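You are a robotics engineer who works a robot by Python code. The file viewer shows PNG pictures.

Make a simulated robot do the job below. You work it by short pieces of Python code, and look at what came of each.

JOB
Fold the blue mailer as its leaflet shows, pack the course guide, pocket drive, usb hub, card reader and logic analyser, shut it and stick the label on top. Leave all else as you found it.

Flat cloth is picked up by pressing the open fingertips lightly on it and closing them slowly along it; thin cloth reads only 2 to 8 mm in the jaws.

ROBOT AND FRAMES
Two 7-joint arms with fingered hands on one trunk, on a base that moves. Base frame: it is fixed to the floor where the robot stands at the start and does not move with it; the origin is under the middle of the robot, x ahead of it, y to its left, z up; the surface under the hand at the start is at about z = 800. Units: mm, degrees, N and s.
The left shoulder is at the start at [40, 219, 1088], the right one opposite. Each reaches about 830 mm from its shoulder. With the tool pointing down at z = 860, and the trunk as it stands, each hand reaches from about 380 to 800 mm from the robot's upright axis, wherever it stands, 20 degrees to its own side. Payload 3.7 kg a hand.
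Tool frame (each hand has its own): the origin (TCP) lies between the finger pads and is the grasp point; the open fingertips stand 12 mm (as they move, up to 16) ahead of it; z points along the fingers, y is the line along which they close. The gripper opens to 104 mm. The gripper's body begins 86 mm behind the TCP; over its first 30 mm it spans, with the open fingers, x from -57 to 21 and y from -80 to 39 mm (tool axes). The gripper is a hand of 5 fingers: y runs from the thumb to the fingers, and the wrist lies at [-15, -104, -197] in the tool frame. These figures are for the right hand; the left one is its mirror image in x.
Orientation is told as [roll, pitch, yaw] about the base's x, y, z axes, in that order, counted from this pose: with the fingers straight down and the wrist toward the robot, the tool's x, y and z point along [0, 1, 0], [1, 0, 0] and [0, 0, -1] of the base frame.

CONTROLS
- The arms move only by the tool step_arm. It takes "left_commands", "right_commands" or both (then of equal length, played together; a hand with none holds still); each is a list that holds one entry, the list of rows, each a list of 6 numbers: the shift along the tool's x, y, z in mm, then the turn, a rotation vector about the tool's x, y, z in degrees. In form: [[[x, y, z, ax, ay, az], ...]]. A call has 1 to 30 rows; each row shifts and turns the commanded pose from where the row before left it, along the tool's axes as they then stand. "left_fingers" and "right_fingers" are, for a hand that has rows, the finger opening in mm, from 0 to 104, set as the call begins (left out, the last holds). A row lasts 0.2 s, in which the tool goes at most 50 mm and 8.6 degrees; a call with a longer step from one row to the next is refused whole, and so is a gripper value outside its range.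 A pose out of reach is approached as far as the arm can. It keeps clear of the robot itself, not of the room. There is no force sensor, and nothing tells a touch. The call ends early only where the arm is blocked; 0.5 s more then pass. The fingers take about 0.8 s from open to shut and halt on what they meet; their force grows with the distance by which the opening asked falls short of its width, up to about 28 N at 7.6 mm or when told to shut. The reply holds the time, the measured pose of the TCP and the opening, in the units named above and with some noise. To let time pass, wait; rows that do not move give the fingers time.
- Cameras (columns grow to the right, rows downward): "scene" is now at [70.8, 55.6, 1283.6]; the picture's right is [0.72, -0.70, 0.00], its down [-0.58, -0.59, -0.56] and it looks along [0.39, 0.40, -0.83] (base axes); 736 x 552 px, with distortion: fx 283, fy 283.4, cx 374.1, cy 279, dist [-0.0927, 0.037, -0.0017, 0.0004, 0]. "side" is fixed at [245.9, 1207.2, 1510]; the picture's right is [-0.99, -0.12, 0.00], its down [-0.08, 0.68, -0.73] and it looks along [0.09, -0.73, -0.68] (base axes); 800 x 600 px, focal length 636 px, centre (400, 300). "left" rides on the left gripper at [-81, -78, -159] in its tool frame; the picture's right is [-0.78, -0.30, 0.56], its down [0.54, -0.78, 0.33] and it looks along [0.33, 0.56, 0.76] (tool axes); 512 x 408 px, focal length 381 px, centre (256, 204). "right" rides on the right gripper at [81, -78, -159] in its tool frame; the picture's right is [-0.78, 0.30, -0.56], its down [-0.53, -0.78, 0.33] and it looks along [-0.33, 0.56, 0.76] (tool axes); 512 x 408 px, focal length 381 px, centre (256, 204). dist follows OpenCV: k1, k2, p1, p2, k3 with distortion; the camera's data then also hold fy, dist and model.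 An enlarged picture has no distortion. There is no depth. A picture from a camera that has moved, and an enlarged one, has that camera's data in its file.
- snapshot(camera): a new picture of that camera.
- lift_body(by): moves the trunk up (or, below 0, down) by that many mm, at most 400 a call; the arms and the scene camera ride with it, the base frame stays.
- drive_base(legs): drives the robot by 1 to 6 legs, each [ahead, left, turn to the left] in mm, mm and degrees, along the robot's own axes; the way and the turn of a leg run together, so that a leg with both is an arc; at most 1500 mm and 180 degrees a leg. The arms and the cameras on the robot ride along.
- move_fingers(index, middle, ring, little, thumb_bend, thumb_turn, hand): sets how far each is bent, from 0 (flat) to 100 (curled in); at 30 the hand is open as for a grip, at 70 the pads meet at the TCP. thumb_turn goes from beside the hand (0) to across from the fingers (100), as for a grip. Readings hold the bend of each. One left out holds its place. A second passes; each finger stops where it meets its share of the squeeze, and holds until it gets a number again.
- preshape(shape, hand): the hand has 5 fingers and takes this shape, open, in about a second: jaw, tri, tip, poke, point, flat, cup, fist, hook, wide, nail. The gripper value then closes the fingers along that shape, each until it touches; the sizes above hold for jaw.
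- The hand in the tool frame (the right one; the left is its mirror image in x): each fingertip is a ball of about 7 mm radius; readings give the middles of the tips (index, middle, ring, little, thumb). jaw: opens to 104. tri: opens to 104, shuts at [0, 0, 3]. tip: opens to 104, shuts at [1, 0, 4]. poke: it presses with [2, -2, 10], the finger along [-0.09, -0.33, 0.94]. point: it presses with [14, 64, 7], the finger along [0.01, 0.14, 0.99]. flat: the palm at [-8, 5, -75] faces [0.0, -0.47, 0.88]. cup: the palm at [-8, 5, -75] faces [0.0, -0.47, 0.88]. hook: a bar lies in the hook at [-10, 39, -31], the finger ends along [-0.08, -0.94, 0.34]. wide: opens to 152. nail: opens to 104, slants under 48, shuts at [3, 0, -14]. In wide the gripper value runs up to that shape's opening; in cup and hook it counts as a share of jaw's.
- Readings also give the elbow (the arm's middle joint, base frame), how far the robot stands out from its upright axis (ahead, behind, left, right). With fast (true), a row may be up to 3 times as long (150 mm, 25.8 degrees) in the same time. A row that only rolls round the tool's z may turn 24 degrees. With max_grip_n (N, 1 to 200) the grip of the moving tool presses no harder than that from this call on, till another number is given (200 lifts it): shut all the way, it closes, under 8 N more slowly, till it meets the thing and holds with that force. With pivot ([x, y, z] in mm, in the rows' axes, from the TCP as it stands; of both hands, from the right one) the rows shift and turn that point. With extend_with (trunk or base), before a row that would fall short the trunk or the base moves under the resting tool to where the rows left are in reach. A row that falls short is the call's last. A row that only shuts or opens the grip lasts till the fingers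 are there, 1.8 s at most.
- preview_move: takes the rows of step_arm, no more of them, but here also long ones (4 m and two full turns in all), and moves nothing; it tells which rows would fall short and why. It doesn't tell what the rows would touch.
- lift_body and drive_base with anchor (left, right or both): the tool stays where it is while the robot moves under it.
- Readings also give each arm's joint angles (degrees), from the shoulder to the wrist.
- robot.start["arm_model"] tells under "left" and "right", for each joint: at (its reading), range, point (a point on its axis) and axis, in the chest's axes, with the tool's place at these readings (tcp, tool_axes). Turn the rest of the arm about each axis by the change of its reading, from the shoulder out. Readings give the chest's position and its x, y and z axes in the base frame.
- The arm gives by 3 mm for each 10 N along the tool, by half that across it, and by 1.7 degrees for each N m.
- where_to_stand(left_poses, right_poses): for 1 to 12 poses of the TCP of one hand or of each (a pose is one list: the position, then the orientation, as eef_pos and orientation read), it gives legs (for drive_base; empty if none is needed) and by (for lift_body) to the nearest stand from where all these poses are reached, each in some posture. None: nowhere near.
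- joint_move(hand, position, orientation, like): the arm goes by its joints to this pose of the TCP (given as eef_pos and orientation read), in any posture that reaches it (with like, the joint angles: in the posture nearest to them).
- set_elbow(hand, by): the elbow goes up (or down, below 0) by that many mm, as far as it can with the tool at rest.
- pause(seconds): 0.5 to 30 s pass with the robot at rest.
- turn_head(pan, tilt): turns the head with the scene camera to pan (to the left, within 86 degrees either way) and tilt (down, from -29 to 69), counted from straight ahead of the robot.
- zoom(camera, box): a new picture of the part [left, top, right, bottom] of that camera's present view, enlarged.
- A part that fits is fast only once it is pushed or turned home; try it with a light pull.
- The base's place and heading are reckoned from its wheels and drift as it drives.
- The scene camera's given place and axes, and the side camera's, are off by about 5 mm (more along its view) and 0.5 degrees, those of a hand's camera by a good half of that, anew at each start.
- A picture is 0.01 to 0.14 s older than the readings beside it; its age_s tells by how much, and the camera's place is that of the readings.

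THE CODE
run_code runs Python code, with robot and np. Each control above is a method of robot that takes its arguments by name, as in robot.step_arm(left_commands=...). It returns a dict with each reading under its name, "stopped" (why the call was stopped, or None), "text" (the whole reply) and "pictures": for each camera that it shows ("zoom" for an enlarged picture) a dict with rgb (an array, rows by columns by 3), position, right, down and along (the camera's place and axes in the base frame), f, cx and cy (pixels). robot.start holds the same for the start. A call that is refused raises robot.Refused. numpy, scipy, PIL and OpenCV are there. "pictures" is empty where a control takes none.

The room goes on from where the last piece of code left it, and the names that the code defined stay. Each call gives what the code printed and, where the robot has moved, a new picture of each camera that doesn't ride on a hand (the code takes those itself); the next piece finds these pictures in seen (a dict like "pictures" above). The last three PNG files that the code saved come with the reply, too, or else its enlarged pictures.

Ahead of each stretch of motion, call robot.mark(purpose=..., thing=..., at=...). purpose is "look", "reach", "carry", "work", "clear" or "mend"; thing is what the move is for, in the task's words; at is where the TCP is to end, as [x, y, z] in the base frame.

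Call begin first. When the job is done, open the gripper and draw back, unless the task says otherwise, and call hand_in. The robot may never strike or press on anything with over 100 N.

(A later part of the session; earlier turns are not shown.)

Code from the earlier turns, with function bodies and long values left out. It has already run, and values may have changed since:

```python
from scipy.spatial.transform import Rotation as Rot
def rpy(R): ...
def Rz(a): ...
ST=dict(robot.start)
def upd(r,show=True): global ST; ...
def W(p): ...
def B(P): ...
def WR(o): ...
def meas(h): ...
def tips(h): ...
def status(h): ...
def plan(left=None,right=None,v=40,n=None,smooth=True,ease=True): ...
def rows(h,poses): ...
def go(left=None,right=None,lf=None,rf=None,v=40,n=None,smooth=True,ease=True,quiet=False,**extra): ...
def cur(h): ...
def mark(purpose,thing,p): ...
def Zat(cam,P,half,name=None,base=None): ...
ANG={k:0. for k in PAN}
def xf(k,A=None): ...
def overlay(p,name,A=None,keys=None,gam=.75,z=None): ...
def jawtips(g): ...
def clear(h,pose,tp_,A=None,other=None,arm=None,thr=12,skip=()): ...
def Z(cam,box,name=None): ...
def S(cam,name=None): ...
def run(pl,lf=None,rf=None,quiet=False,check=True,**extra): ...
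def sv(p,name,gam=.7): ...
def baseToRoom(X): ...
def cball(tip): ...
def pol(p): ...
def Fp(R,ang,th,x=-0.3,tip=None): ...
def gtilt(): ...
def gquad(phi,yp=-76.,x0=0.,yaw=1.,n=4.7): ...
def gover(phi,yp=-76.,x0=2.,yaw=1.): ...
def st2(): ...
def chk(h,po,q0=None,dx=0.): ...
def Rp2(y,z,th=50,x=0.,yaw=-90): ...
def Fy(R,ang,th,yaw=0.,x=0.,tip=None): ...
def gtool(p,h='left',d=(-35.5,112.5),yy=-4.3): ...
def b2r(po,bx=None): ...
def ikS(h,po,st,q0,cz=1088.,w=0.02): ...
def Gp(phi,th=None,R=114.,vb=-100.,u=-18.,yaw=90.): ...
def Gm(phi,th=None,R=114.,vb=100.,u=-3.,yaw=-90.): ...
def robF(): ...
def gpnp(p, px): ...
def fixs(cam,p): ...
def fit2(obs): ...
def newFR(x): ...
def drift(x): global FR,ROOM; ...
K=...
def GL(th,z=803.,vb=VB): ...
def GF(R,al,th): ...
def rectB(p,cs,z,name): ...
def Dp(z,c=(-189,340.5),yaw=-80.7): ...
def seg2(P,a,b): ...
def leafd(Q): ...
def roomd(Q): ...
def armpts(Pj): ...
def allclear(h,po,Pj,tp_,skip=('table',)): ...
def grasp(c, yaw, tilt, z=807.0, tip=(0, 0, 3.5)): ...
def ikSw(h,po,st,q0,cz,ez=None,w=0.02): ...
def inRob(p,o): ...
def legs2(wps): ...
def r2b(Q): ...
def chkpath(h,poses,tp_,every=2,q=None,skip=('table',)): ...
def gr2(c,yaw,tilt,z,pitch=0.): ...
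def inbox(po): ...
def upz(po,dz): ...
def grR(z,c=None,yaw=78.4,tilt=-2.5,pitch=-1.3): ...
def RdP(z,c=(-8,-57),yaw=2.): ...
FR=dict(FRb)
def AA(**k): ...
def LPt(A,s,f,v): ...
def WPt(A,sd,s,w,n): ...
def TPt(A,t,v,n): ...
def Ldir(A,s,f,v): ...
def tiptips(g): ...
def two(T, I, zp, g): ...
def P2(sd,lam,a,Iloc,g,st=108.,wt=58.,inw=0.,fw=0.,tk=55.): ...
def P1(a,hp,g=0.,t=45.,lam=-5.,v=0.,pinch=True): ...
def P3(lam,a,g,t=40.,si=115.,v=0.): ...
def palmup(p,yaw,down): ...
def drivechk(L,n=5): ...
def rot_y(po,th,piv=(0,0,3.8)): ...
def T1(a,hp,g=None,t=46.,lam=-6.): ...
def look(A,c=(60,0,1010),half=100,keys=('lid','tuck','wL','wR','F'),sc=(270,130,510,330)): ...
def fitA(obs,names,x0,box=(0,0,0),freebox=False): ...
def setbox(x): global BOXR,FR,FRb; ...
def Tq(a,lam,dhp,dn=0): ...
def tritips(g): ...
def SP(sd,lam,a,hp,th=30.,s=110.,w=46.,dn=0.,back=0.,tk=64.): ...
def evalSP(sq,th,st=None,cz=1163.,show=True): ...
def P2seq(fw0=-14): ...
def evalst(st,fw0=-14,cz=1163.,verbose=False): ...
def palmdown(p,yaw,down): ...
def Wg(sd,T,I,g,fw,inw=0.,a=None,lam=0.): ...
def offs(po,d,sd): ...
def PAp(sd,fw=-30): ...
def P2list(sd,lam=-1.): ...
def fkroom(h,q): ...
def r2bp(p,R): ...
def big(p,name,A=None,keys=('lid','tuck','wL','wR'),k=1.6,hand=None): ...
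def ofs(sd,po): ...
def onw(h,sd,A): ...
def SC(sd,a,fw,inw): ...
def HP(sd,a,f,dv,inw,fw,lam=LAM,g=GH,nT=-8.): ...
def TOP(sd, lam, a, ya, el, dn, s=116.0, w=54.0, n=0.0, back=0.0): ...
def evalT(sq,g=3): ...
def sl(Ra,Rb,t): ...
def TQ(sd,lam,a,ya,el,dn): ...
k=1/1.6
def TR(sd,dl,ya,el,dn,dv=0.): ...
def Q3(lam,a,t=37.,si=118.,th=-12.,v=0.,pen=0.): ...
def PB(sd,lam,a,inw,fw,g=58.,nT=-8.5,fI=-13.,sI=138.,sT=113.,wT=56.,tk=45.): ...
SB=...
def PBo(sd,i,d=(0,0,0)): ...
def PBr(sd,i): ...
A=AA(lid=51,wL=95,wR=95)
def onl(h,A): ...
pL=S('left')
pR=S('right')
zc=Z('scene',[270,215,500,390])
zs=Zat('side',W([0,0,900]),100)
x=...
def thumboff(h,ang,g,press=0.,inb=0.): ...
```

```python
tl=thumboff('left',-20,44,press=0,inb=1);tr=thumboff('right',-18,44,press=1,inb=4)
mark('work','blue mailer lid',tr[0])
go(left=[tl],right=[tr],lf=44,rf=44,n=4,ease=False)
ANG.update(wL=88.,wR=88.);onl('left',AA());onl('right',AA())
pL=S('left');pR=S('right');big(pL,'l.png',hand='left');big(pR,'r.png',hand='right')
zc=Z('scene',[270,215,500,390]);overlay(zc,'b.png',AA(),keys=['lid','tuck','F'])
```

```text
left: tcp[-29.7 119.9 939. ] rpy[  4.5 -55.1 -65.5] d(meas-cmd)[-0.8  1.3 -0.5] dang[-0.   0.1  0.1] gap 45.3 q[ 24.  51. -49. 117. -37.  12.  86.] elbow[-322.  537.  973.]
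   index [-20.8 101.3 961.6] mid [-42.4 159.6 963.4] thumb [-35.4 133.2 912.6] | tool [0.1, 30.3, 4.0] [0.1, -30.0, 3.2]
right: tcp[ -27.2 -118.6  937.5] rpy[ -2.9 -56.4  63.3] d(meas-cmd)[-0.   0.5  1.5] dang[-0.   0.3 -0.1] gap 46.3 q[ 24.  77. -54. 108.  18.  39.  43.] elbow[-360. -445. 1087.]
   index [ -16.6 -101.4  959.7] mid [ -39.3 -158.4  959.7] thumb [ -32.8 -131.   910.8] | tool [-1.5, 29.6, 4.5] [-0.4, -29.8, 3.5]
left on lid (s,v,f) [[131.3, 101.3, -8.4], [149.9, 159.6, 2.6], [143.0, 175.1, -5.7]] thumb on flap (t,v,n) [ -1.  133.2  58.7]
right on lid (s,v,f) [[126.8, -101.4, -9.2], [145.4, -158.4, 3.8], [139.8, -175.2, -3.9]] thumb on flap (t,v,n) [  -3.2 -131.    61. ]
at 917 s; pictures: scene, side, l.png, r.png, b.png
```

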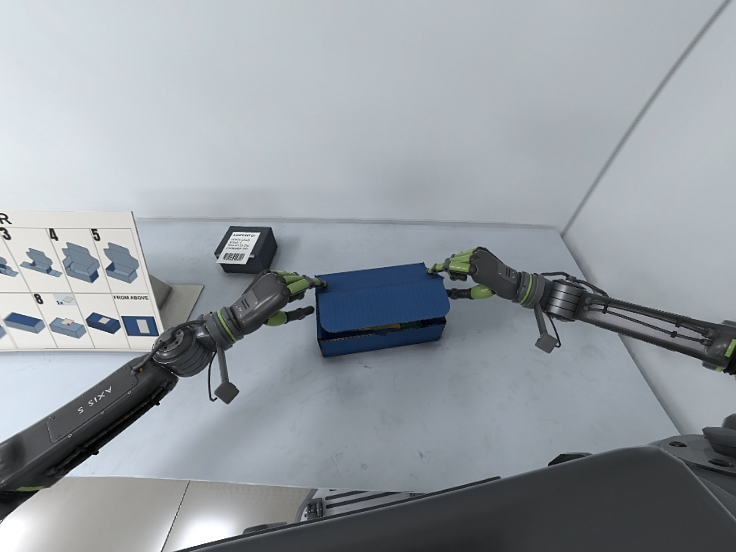

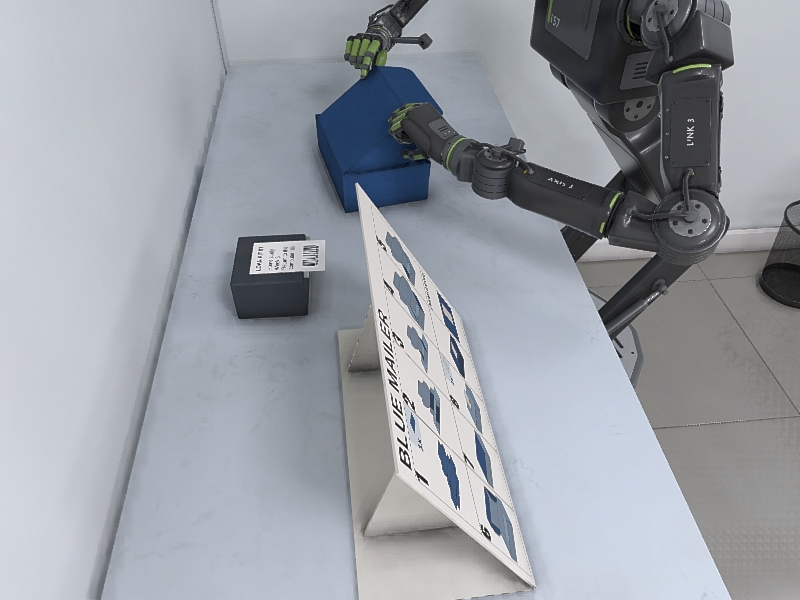

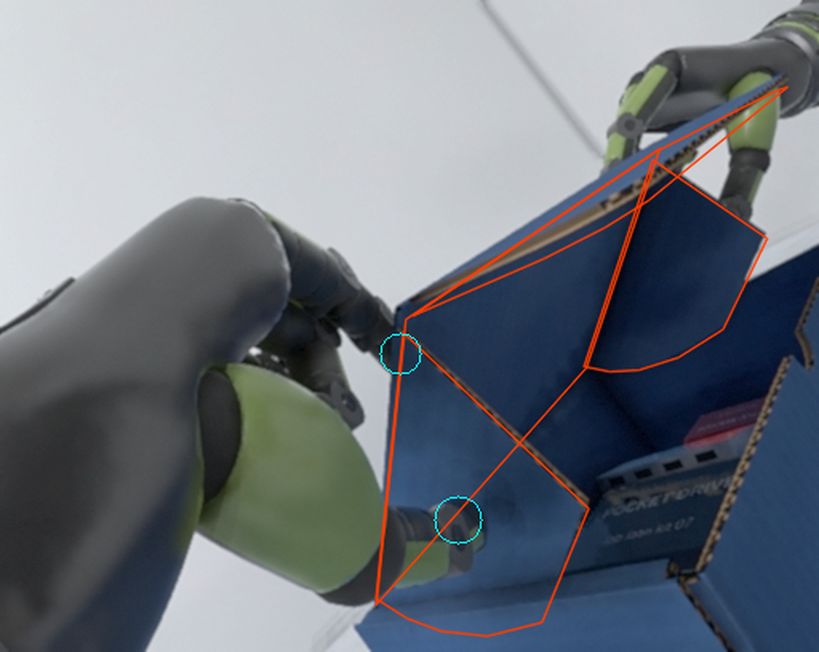

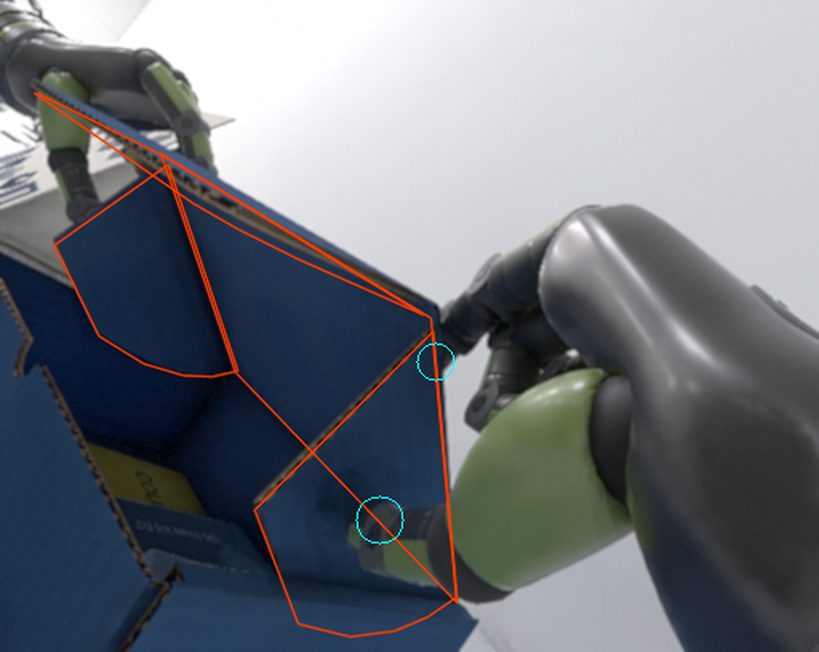

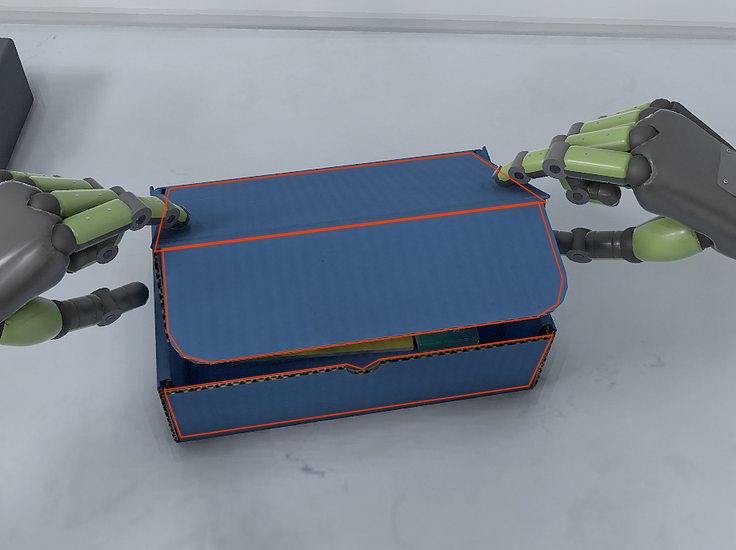

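```python
ANG.update(tuck=42.)
KW=dict(t=42.,si=108.,th=-13.,v=3.)
for k3 in[(57,106),(64,106),(71,106)]:
    po,A,g=Q3(*k3,**KW);print(k3,'g%.0f'%g,po[0].round(),rpy(po[1]).round(),clear('left',po,jawtips(g),A,other=('right',cur('right'),tiptips(44)),thr=25,skip=('floor',)))
q3,_,g3=Q3(57,106,**KW)
def mixtips(gf,gt): t=jawtips(gf);t[4]=[0,-(gt/2+7.3),2.5];return t
for gt in(104,92,80):
    T=q3[0]+q3[1]@[0,-(gt/2+7.3),2.5];R_,tt=xf('lid',AA(lid=57));l=(T-tt)@R_-[316.5,0,801.5];r_=np.hypot(l[0],l[2]);print(gt,'thumb',T.round(),'t %.0f a %.0f'%(np.sqrt(r_**2-81),np.degrees(np.arctan2(l[2],l[0])+np.arcsin(9/r_))))
Hq=(q3[0]+[-2,0,54],q3[1]);pc,Rc_=cur('left');oth=('right',cur('right'),tiptips(44))
wl=[(pc+[10,16,26],Rc_),(np.array([-8,120,1000.]),sl(Rc_,Hq[1],.4)),(np.array([-22,55,1004.]),sl(Rc_,Hq[1],.85)),Hq]
pl=plan(left=wl,v=38);n=len(pl['left']);print(n)
for i in range(n):
    o=(B(pl['left'][i][0]),Rz(-FR['Y'])@pl['left'][i][1]);print(i,o[0].round(),clear('left',o,tiptips(60),AA(),other=oth,thr=18,skip=('floor',)))
print('open',clear('left',Hq,mixtips(g3,92),AA(),other=oth,thr=40))
ps=pl['left']+[(W(p),WR(R)) for p,R in[Q3(*k3,**KW)[0] for k3 in[(57,106),(64,106),(71,106)]]]
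print(robot.preview_move(left_commands=[rows('left',ps)])['text'][:300]);chkpath('left',ps,jawtips(60),every=2)
```

```text
(57, 106) g57 [-39.   3. 940.] [-13. -16.   0.] {'lid:middletip': -1, 'lid:ringtip': 0, 'tuck:thumbtip': 1, 'lid:indextip': 2, 'lid:littletip': 4, 'lid:middle': 7, 'lid:ring': 7, 'tuck:thumb': 7, 'lid:index': 8, 'lid:little': 10}
(64, 106) g57 [-46.   3. 924.] [-13. -23.  -0.] {'lid:middletip': -1, 'lid:ringtip': 0, 'tuck:thumbtip': 1, 'lid:indextip': 2, 'lid:littletip': 4, 'lid:middle': 7, 'lid:ring': 7, 'tuck:thumb': 7, 'lid:index': 8, 'lid:little': 10, 'F:thumbtip': 23, 'F:thumb': 24}
(71, 106) g57 [-50.   3. 909.] [-13. -30.   0.] {'lid:middletip': -1, 'lid:ringtip': 0, 'tuck:thumbtip': 1, 'lid:indextip': 2, 'lid:littletip': 4, 'F:thumb': 5, 'F:thumbtip': 6, 'lid:middle': 7, 'lid:ring': 7, 'tuck:thumb': 7, 'lid:index': 8, 'lid:little': 10}
104 thumb [-95.   2. 921.] t 63 a 86
92 thumb [-90.   2. 922.] t 57 a 90
80 thumb [-84.   2. 924.] t 52 a 94
13
0 [-24. 127. 951.] {}
1 [-18. 134. 970.] {}
2 [-15. 132. 983.] {}
3 [-12. 128. 992.] {}
4 [ -9. 124. 998.] {'wL:thumbtip': 17, 'lid:thumbtip': 18}
5 [  -8.  119. 1000.] {'lid:thumbtip': 13, 'wL:thumbtip': 13, 'wL:thumb': 15, 'lid:thumb': 16}
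6 [  -8.  110. 1002.] {'lid:thumbtip': 7, 'wL:thumbtip': 7, 'lid:thumb': 8, 'wL:thumb': 9, 'tuck:thumb': 12, 'tuck:thumbtip': 12}
7 [ -10.   98. 1003.] {'lid:thumb': 4, 'tuck:thumb': 4, 'lid:thumbtip': 5, 'tuck:thumbtip': 5, 'wL:thumbtip': 8, 'wL:thumb': 10}
8 [ -14.   81. 1004.] {'lid:thumbtip': 5, 'tuck:thumbtip': 5, 'lid:thumb': 8, 'tuck:thumb': 8}
9 [ -20.   62. 1004.] {'tuck:thumbtip': 8, 'lid:thumbtip': 9, 'tuck:thumb': 12, 'lid:thumb': 14}
10 [ -29.   36. 1001.] {'tuck:thumbtip': 9, 'tuck:thumb': 13, 'lid:thumbtip': 14}
11 [-37.  13. 996.] {'tuck:thumbtip': 6, 'tuck:thumb': 10}
12 [-41.   3. 994.] {'tuck:thumbtip': 5, 'tuck:thumb': 9}
open {'tuck:thumbtip': 3, 'tuck:thumb': 8, 'lid:thumbtip': 37, 'lid:middletip': 38, 'lid:ringtip': 39}
every row is in reach
left fingertips at the last pose, as now bent (base frame): [[430.0, 64.0, 921.0], [373.0, 61.0, 945.0], [361.0, 75.0, 947.0], [353.0, 86.0, 950.0], [381.0, 43.0, 891.0]]
0 [-22.  95. 951.] e0 [26, 52, -49, 117, -34, 13, 85] elb [-389.  446.  982.] {'hand-boxwalls': 32, 'hand-lid': 55, 'arm-table': 127}
2 [-13. 101. 983.] e0 [45, 59, -66, 124, -27, -4, 91] elb [-366.  473. 1041.] {'hand-lid': 43, 'hand-boxwalls': 65, 'arm-table': 176}
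4 [ -7.  95. 998.] e0 [62, 58, -81, 131, -5, -26, 84] elb [-333.  476. 1078.] {'hand-lid': 36, 'hand-boxwalls': 81, 'arm-lid': 199}
6 [  -3.   82. 1002.] e0 [63, 50, -76, 135, 9, -49, 78] elb [-296.  455. 1066.] {'hand-lid': 35, 'hand-boxwalls': 88, 'arm-table': 198}
8 [  -3.   52. 1004.] e0 [64, 36, -73, 135, 15, -76, 79] elb [-237.  404. 1047.] {'hand-lid': 40, 'hand-boxwalls': 98, 'arm-table': 179}
10 [  -9.    5. 1001.] e0 [72, 19, -78, 129, 21, -97, 92] elb [-171.  332. 1070.] {'hand-lid': 55, 'hand-boxwalls': 98, 'arm-leaflet': 160}
12 [-15. -30. 994.] e0 [85, 11, -88, 124, 31, -99, 108] elb [-141.  290. 1131.] {'hand-lid': 68, 'hand-boxwalls': 91, 'arm-leaflet': 182}
14 [-20. -31. 924.] e0 [70, 10, -96, 123, 7, -100, 106] elb [-159.  286. 1050.] {'hand-boxwalls': 18, 'hand-lid': 76, 'arm-boxwalls': 155}
15 [-24. -32. 909.] e0 [56, 11, -93, 123, -13, -100, 96] elb [-194.  282.  982.] {'hand-boxwalls': -2, 'hand-lid': 83, 'arm-table': 114}
at 917 s; pictures: scene, side
```

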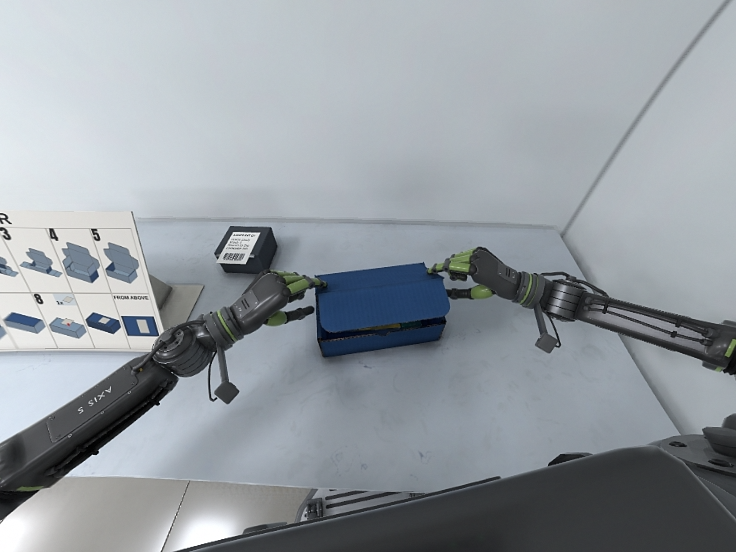

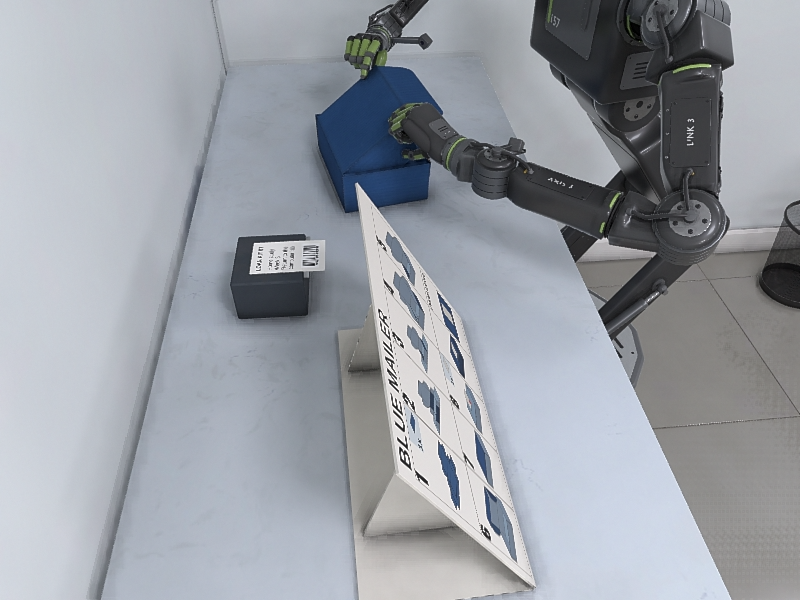

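```python
KW=dict(t=36.,si=108.,th=-13.,v=3.)
q3,_,g3=Q3(56.5,78,**KW);print(q3[0].round(),rpy(q3[1]).round(),g3)
Hq=(q3[0]+[-8,0,50],q3[1])
wl=[(pc+[10,18,28],Rc_),(np.array([-6,125,1012.]),sl(Rc_,Hq[1],.35)),(np.array([-22,60,1016.]),sl(Rc_,Hq[1],.82)),Hq]
pl=plan(left=wl,v=38)
mins=[min(list(clear('left',(B(p),Rz(-FR['Y'])@R),tiptips(60),AA(),other=oth,thr=30,skip=('floor',)).values())+[30]) for p,R in pl['left']];print(mins)
print('open',clear('left',Hq,jawtips(g3),AA(),other=oth,thr=30))
mark('reach','blue mailer lid and tuck flap',q3[0])
run({'left':pl['left']},lf=62)
onl('right',AA())
zc=Z('scene',[270,215,500,390]);overlay(zc,'b.png',AA(),keys=['lid','tuck','F'])
zs=Zat('side',W([0,0,930]),100);overlay(zs,'a.png',AA(),keys=['lid','tuck'])
```

```text
[-43.   3. 950.] [-13.  -0.   0.] 65.93360748630711
[17, 30, 28, 27, 27, 27, 24, 20, 20, 22, 25, 29, 28, 24, 23]
open {'tuck:thumbtip': 23, 'tuck:thumb': 29}
left: tcp[ -52.4    3.4 1001.8] rpy[-12.9   0.    0.2] d(meas-cmd)[-1.   0.6  1.4] dang[0.1 0.  0.2] gap 63.8 q[103.  12. -95. 118.  61. -82. 114.] elbow[-114.  353. 1227.]
   index [-14.5   3.2 997.7] mid [ -56.1   22.5 1046.1] thumb [-92.4   2.7 999.2] | tool [0.6, 37.9, 4.1] [0.0, -40.0, 2.7]
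right on lid (s,v,f) [[128.1, -101.7, -6.0], [145.6, -158.0, 4.8], [140.1, -174.7, -3.0]] thumb on flap (t,v,n) [  -6.6 -130.5   61.1]
at 921 s; pictures: scene, side, b.png, a.png
```

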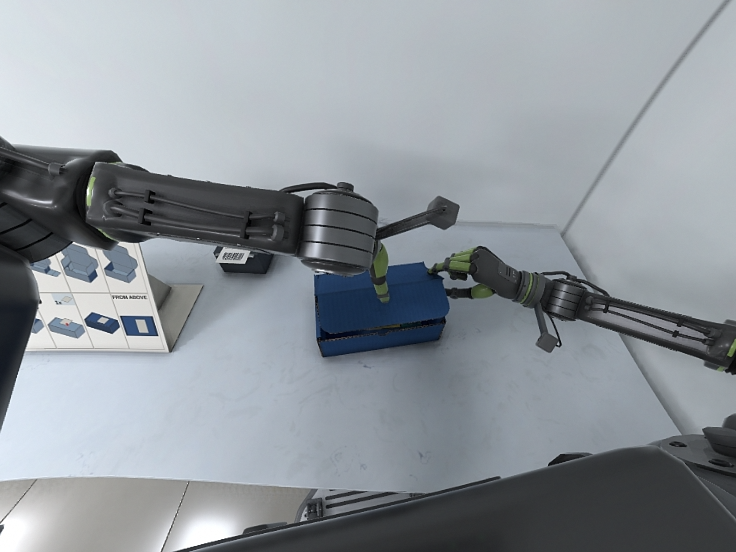

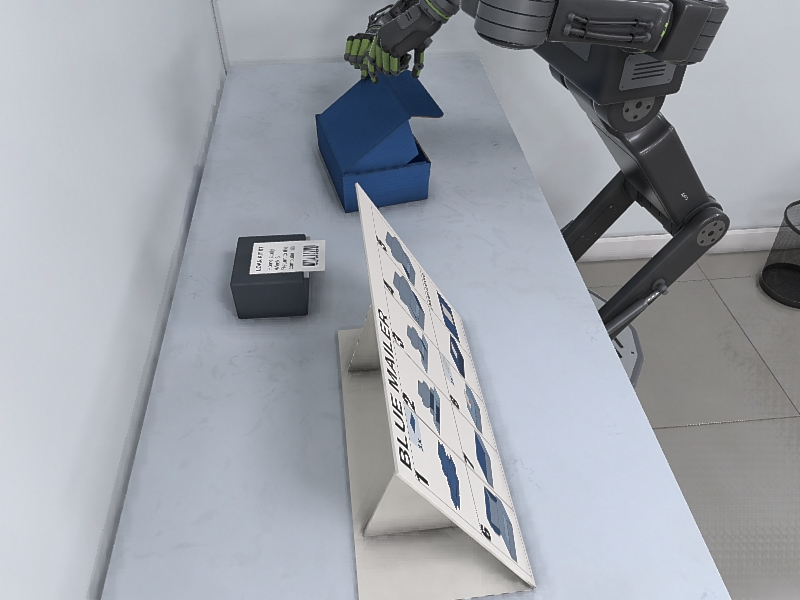

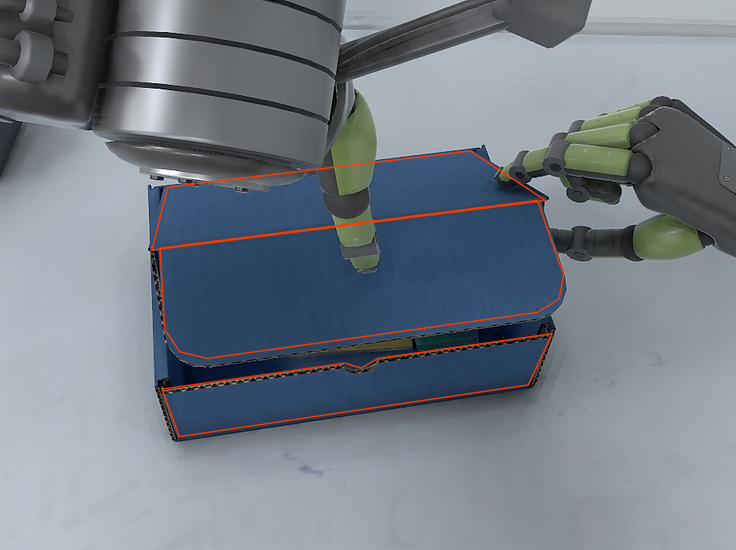

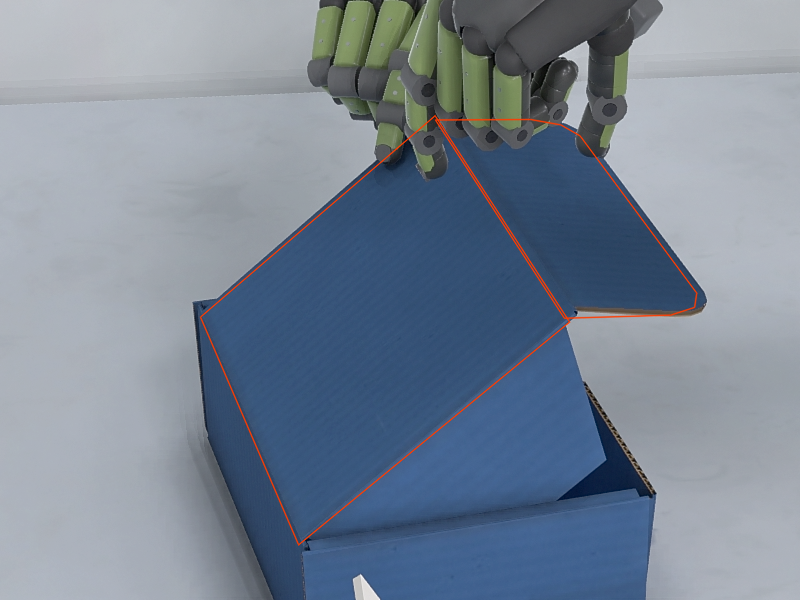

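```python
r=upd(robot.move_fingers(index=45,middle=45,ring=45,little=45,thumb_bend=45,thumb_turn=100,hand='left'))
print(ST['left_fingertips'],ST['left_finger_gap'],{k:ST[k] for k in ST if 'bend' in k or 'bent' in k});print(tips('left'))
```

```text
[[-5.9, 39.6, 3.6], [9.9, 12.4, -18.5], [26.5, 6.4, -24.9], [38.5, 1.4, -36.7], [0.5, -39.8, 3.3]] 65.0 {'left_bend': [45.0, 75.0, 77.0, 80.0, 44.0, 100.0], 'right_bend': [53.0, 93.0, 95.0, 96.0, 53.0, 100.0]}
[[ -12.4   -2.9  999.5]
 [ -39.6   17.4 1017.6]
 [ -45.6   35.  1020.1]
 [ -50.6   49.3 1029. ]
 [ -91.8    3.3  998.5]]
at 922 s; pictures: scene, side
```

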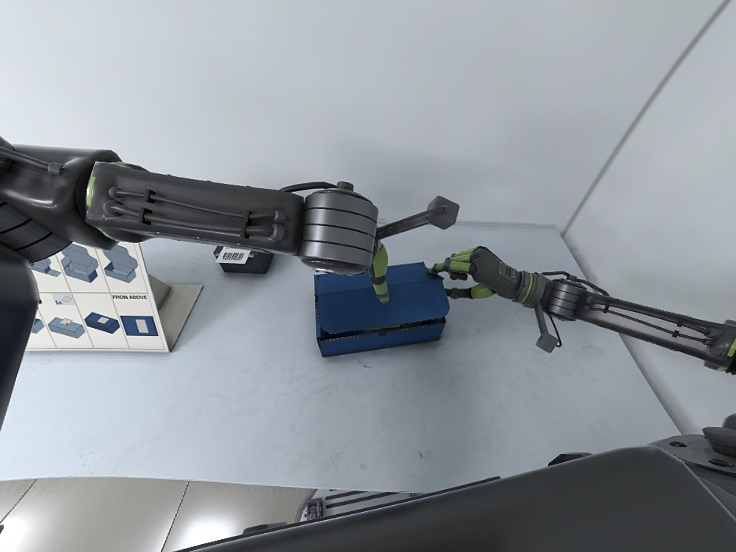

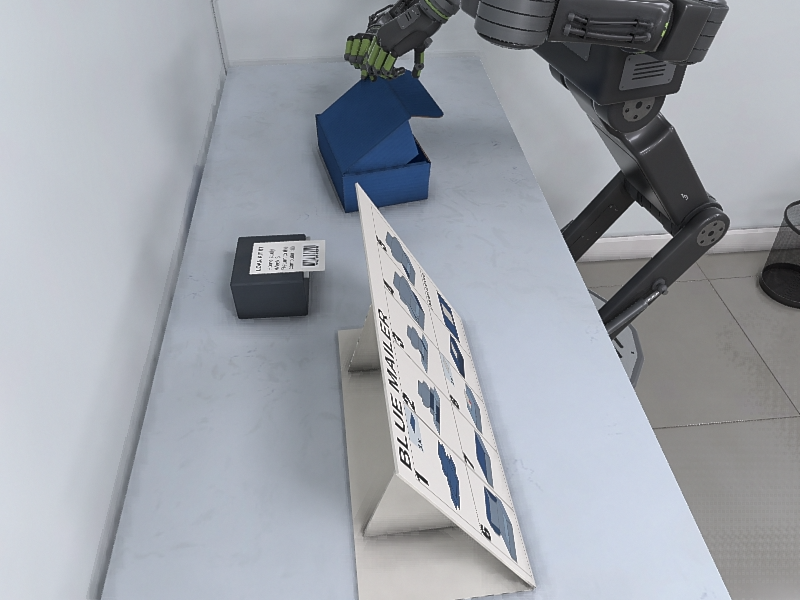

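```python
r=robot.snapshot(camera='left');print([k for k in r if k!='pictures'][:40]);print(r.get('left_bend'),r.get('left_fingertips'),r.get('time_s'))
pL=S('left');big(pL,'l.png',hand='left')
```

```text
['stopped', 'text', 'taken']
None None None
at 922 s; pictures: l.png
```

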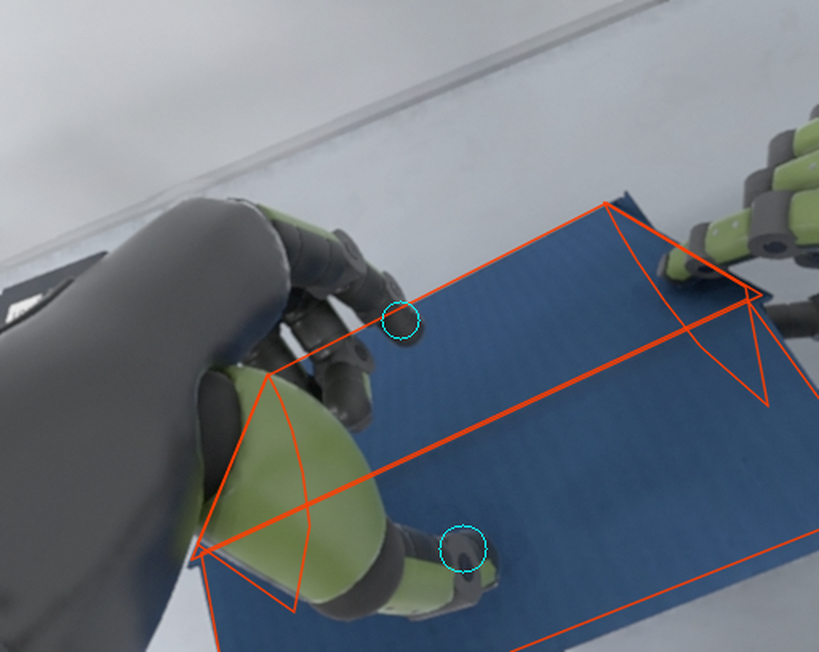

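```python
q3a,_,_=Q3(55.5,50,t=36.,si=123.,th=-13.,v=3.)
Tq0=TPt(AA(lid=55.5),38,3,-13)
pre=(Tq0-q3[1]@[0,-39.8,3.3],q3[1]);print(pre[0].round(),q3[0].round())
go(left=[pre],n=7)
print(ST['left_bend'],ST['left_fingertips']);onl('left',AA(lid=55.5))
```

```text
[-48.   4. 980.] [-43.   3. 950.]
left: tcp[-48.8   5.9 979.3] rpy[-12.9   0.1   0. ] d(meas-cmd)[-1.   2.2 -0.7] dang[0.1 0.1 0. ] gap 65.0 q[102.  12. -98. 117.  58. -80. 114.] elbow[-110.  350. 1219.]
   index [ -9.2  -0.6 977. ] mid [ -8.   15.3 973.9] thumb [-88.6   5.7 976. ] | tool [-5.9, 39.6, 3.6] [0.5, -39.8, 3.3]
[45.0, 45.0, 47.0, 69.0, 46.0, 99.0] [[-5.9, 39.6, 3.6], [10.3, 40.8, 3.1], [26.2, 36.0, -0.4], [38.3, 14.7, -16.8], [0.5, -39.8, 3.3]]
left on lid (s,v,f) [[130.5, -0.6, -29.1], [127.7, 15.3, -27.2], [131.6, 31.6, -24.4]] thumb on flap (t,v,n) [ 39.1   5.7 -12.5]
at 924 s; pictures: scene, side
```

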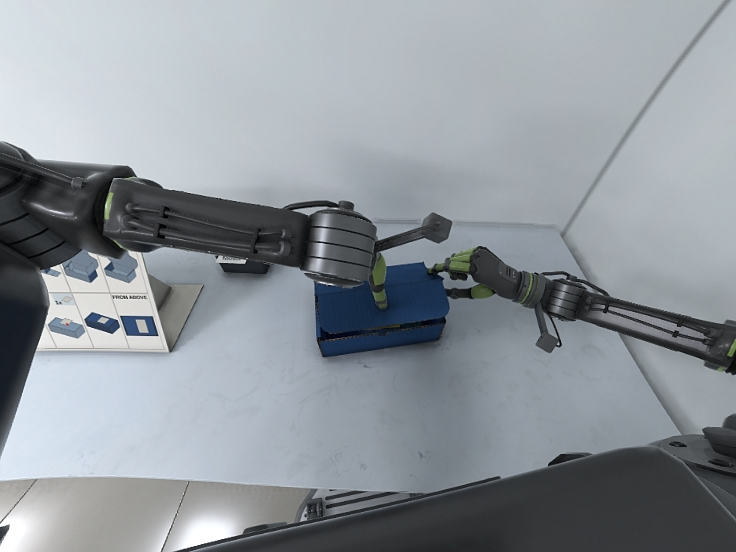

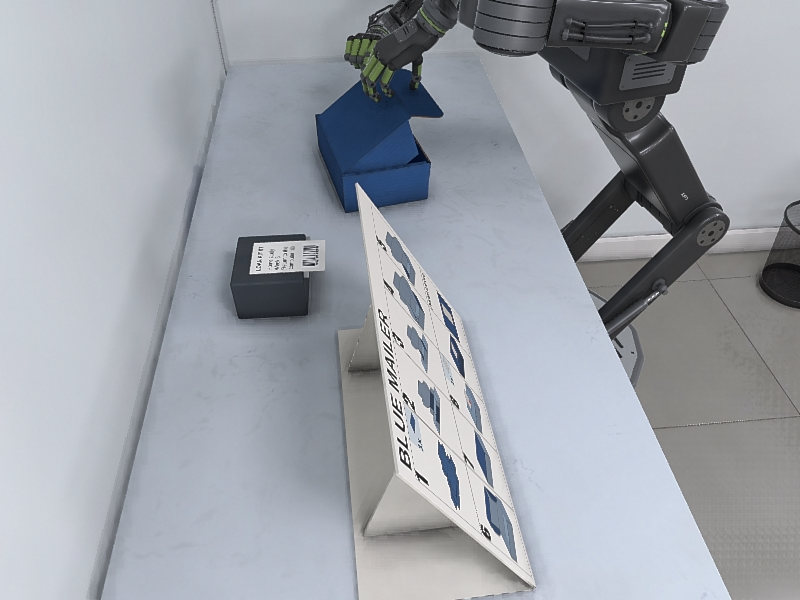

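```python
def thp(lam,a,t=38.,n=-9.): return TPt(AA(lid=lam,tuck=a),t,1.5,n)-q3[1]@[0,-39.8,3.3],q3[1]
mark('work','blue mailer tuck flap',q3[0])
go(left=[thp(55.5,45),thp(56,62),thp(57,78)],n=7)
A=AA(lid=57,tuck=76);print(ST['left_bend'],ST['left_fingertips']);onl('left',A);onl('right',A)
zs=Zat('side',W([-20,0,920]),85);overlay(zs,'a.png',A,keys=['lid','tuck'])
zc=Z('scene',[290,235,480,380]);overlay(zc,'b.png',A,keys=['lid','tuck','F'])
pR=S('right');big(pR,'r.png',A,hand='right')
```

```text
left: tcp[-46.1   1.7 950.1] rpy[-13.   -0.2   0. ] d(meas-cmd)[-2.1 -0.5  2. ] dang[ 0.  -0.2  0. ] gap 65.0 q[  98.   11. -101.  116.   53.  -78.  116.] elbow[-104.  347. 1194.]
   index [ -6.5  -4.8 948.1] mid [ -6.4  12.1 945.1] thumb [-88.1   1.4 945.3] | tool [-5.9, 39.6, 3.6] [0.7, -42.0, 4.6]
[45.0, 45.0, 45.0, 45.0, 43.0, 100.0] [[-5.9, 39.6, 3.6], [11.3, 39.7, 2.7], [27.1, 40.6, 0.4], [43.5, 41.9, -12.7], [0.7, -42.0, 4.6]]
left on lid (s,v,f) [[111.6, -4.8, -9.7], [109.8, 12.1, -7.3], [108.4, 28.0, -6.7]] thumb on flap (t,v,n) [ 41.1   1.4 -10.9]
right on lid (s,v,f) [[128.0, -101.0, -10.9], [145.7, -158.3, -0.0], [139.7, -175.0, -7.6]] thumb on flap (t,v,n) [  25.7 -130.7   51.9]
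at 926 s; pictures: scene, side, a.png, b.png, r.png
```

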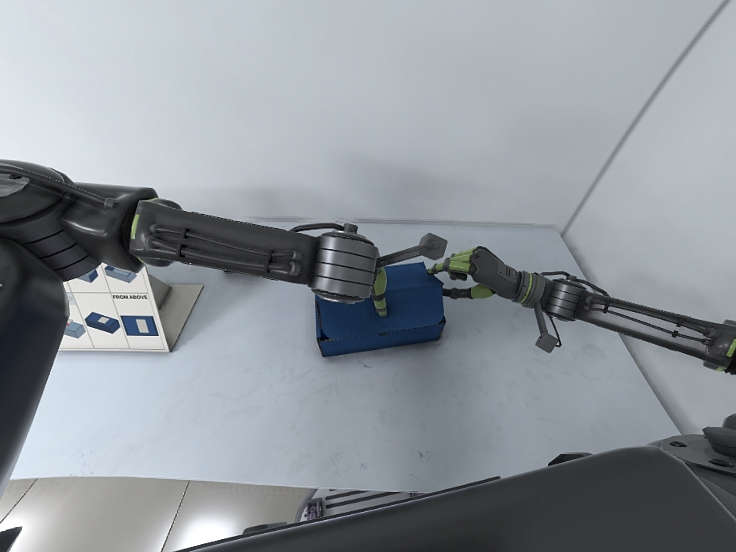

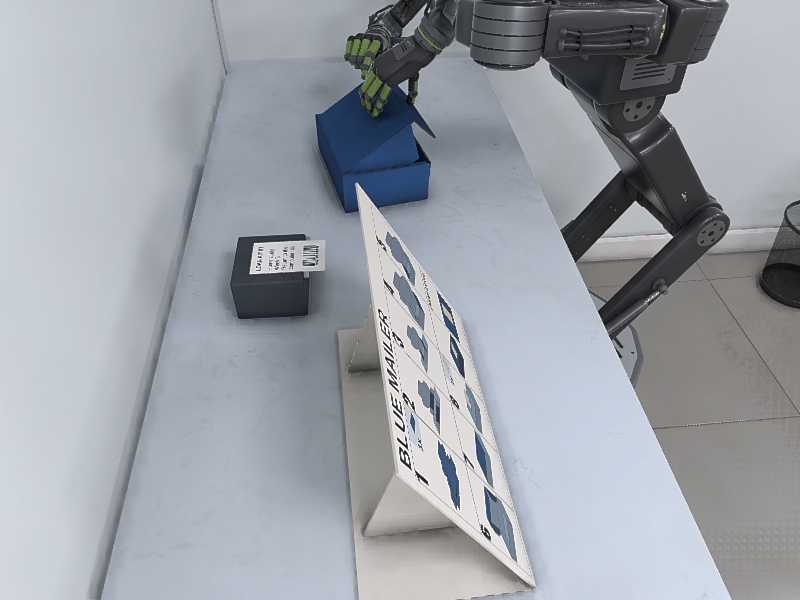

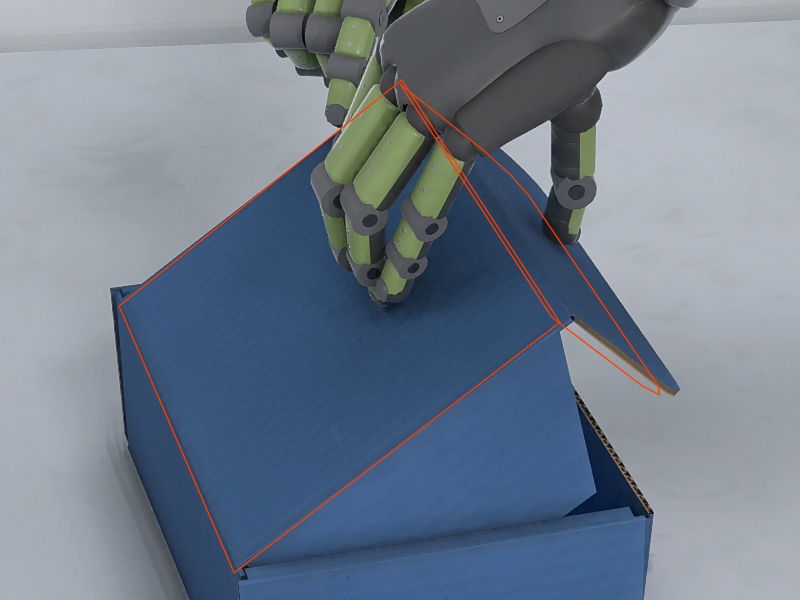

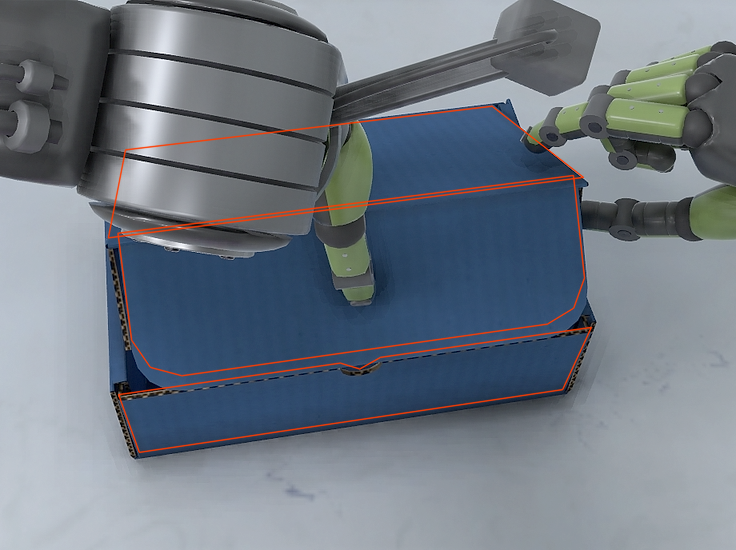

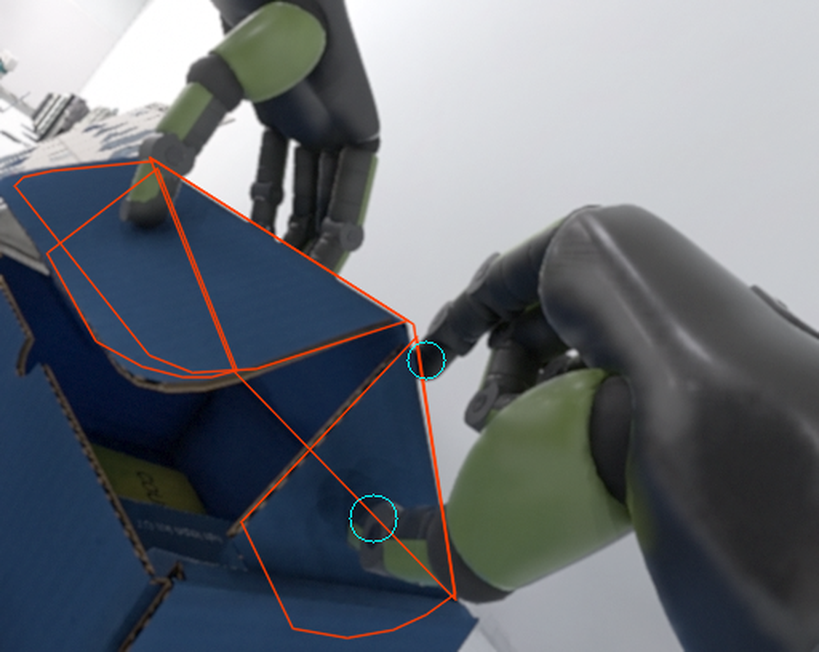

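```python
def pivot(h,c,ang,d=(0,0,0)):
    pc,Rc_=cur(h);Rl=Rot.from_euler('y',-ang,degrees=True).as_matrix();return c+Rl@(pc-c)+np.array(d,float),Rl@Rc_
cf=tips('left')[1]+(cur('left')[0]-B(meas('left')[0]))
go(left=[pivot('left',cf,6,(1,0,0))],n=2,ease=False)
r=upd(robot.move_fingers(index=49,middle=49,ring=49,little=49,thumb_bend=54,hand='left'))
A=AA(lid=58,tuck=104);print(ST['left_bend'],ST['left_fingertips']);status('left');onl('left',A)
zs=Zat('side',W([-20,0,920]),85);overlay(zs,'a.png',A,keys=['lid','tuck'])
zc=Z('scene',[290,235,480,380]);overlay(zc,'b.png',A,keys=['lid','tuck','F'])
pR=S('right');big(pR,'r.png',A,keys=('tuck','F'),hand='right')
```

```text
left: tcp[-45.2   2.6 943.9] rpy[-12.9  -5.8  -0.1] d(meas-cmd)[-1.9  0.4  0. ] dang[ 0.1  0.2 -0.1] gap 63.3 q[  98.   10. -104.  119.   46.  -81.  120.] elbow[-105.  340. 1195.]
   index [ -5.6  -4.  945.7] mid [ -5.5  12.1 942.1] thumb [-84.    1.5 938.3] | tool [-5.9, 39.6, 3.6] [-0.8, -39.2, 1.9]
[49.0, 46.0, 48.0, 43.0, 63.0, 100.0] [[-6.3, 34.5, 4.2], [10.6, 38.3, 4.8], [27.4, 36.2, -0.3], [43.6, 45.2, -14.0], [1.8, -21.1, 3.7]]
left: tcp[-45.6   3.9 945.8] rpy[-12.9  -6.4  -0.3] d(meas-cmd)[-2.3  1.7  1.9] dang[ 0.1 -0.4 -0.3] gap 40.7 q[  98.   10. -104.  119.   45.  -82.  120.] elbow[-106.  343. 1197.]
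   index [-11.1  -3.3 947. ] mid [ -6.7  13.  943.1] thumb [-66.2   4.9 939.5] | tool [-6.3, 34.5, 4.2] [1.8, -21.1, 3.7]
left on lid (s,v,f) [[114.7, -3.3, -8.3], [108.9, 13.0, -7.3], [111.2, 30.5, -7.0]] thumb on flap (t,v,n) [26.7  4.9 -6.1]
at 928 s; pictures: scene, side, a.png, b.png, r.png
```

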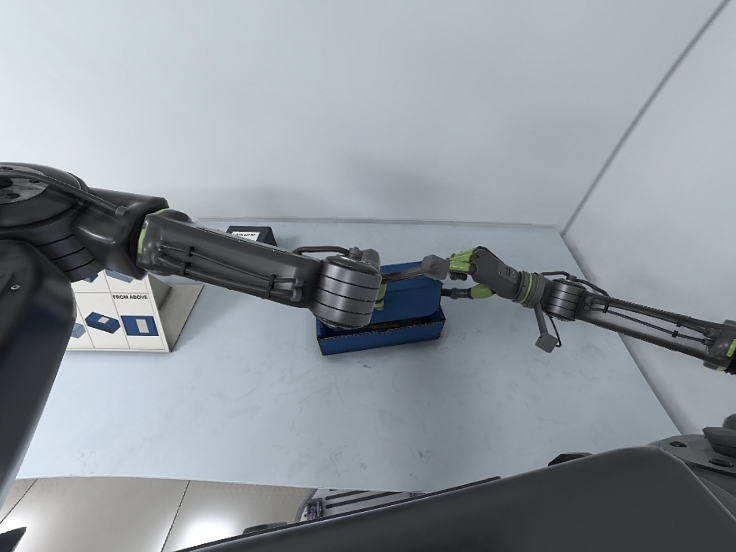

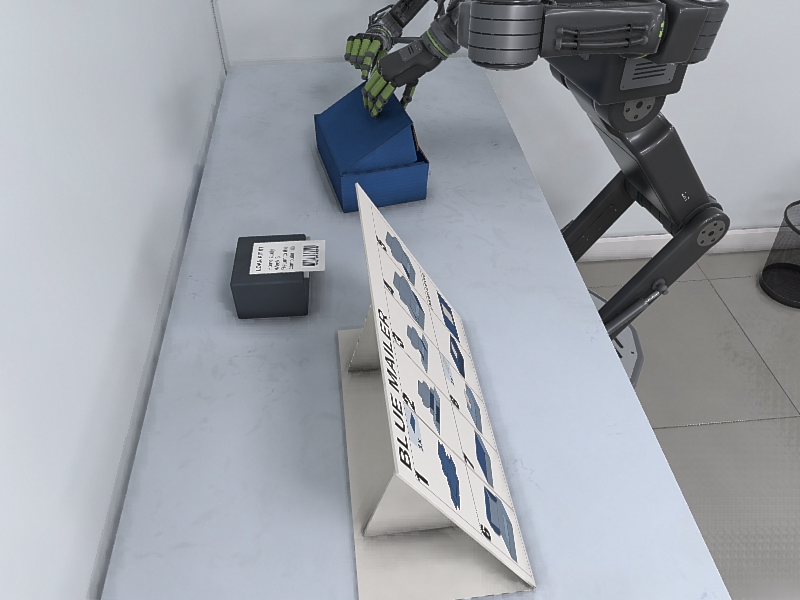

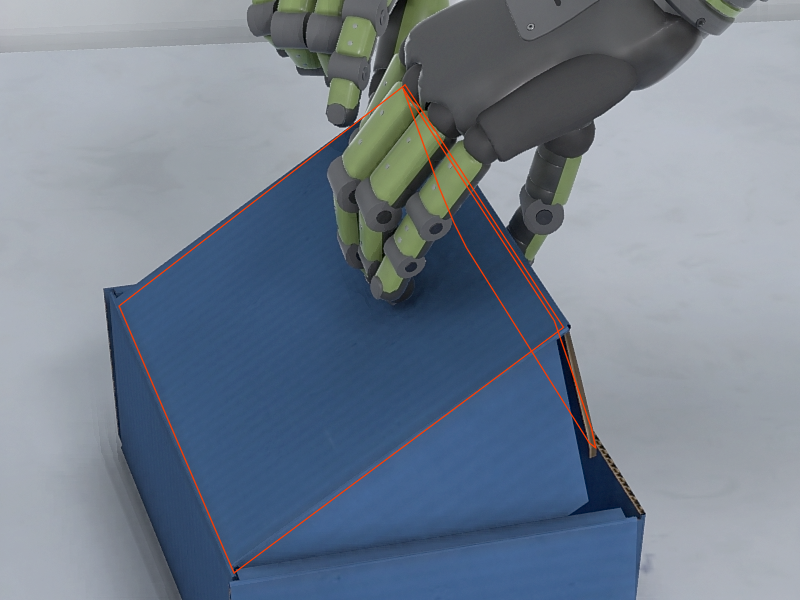

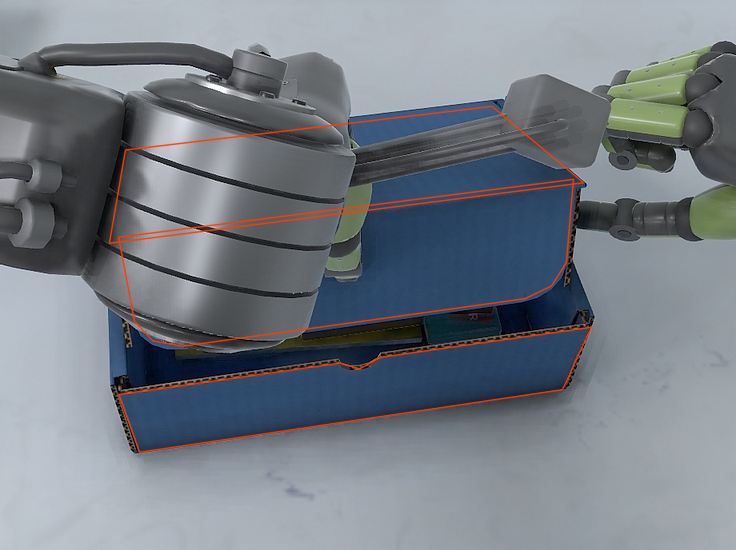

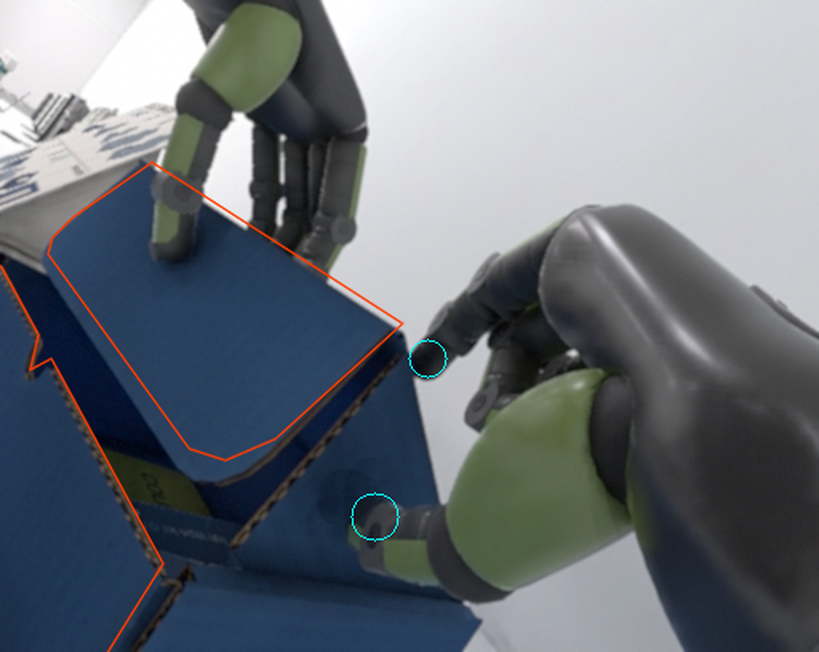

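```python
setbox([2.5,0,0]);Hh=np.array([81.3,0,879.])
ps=[pivot('left',Hh,a_) for a_ in(5,10,15)]
mark('work','blue mailer lid',ps[-1][0])
go(left=ps,n=7)
A=AA(lid=74,tuck=107);print(ST['left_bend'],ST['left_fingertips']);onl('left',A)
zs=Zat('side',W([-20,0,890]),85);overlay(zs,'a.png',A,keys=['lid'])
pR=S('right');big(pR,'r.png',A,keys=('lid','F'),hand='right');pL=S('left');big(pL,'l.png',A,keys=('F',),hand='left')
```

```text
box in room [ 28.2 -24.6  10.8]
left: tcp[-57.3   2.8 910.7] rpy[-12.9 -21.3   0. ] d(meas-cmd)[1.  0.5 1.9] dang[ 0.1 -0.3  0. ] gap 48.7 q[  93.    3. -116.  123.   23.  -94.  134.] elbow[-104.  303. 1170.]
   index [-24.2  -4.3 920.7] mid [-23.2  12.7 916.9] thumb [-83.    2.  897.6] | tool [-6.3, 34.5, 4.2] [-0.1, -28.7, 3.0]
[49.0, 49.0, 49.0, 49.0, 51.0, 100.0] [[-6.3, 34.5, 4.2], [11.2, 34.1, 4.2], [28.1, 34.8, 0.3], [42.9, 37.3, -11.7], [-0.1, -28.7, 3.0]]
left on lid (s,v,f) [[113.2, -4.3, -10.7], [111.2, 12.7, -7.4], [110.6, 30.1, -7.8]] thumb on flap (t,v,n) [ 25.1   2.  -13.4]
at 930 s; pictures: scene, side, a.png, r.png, l.png
```

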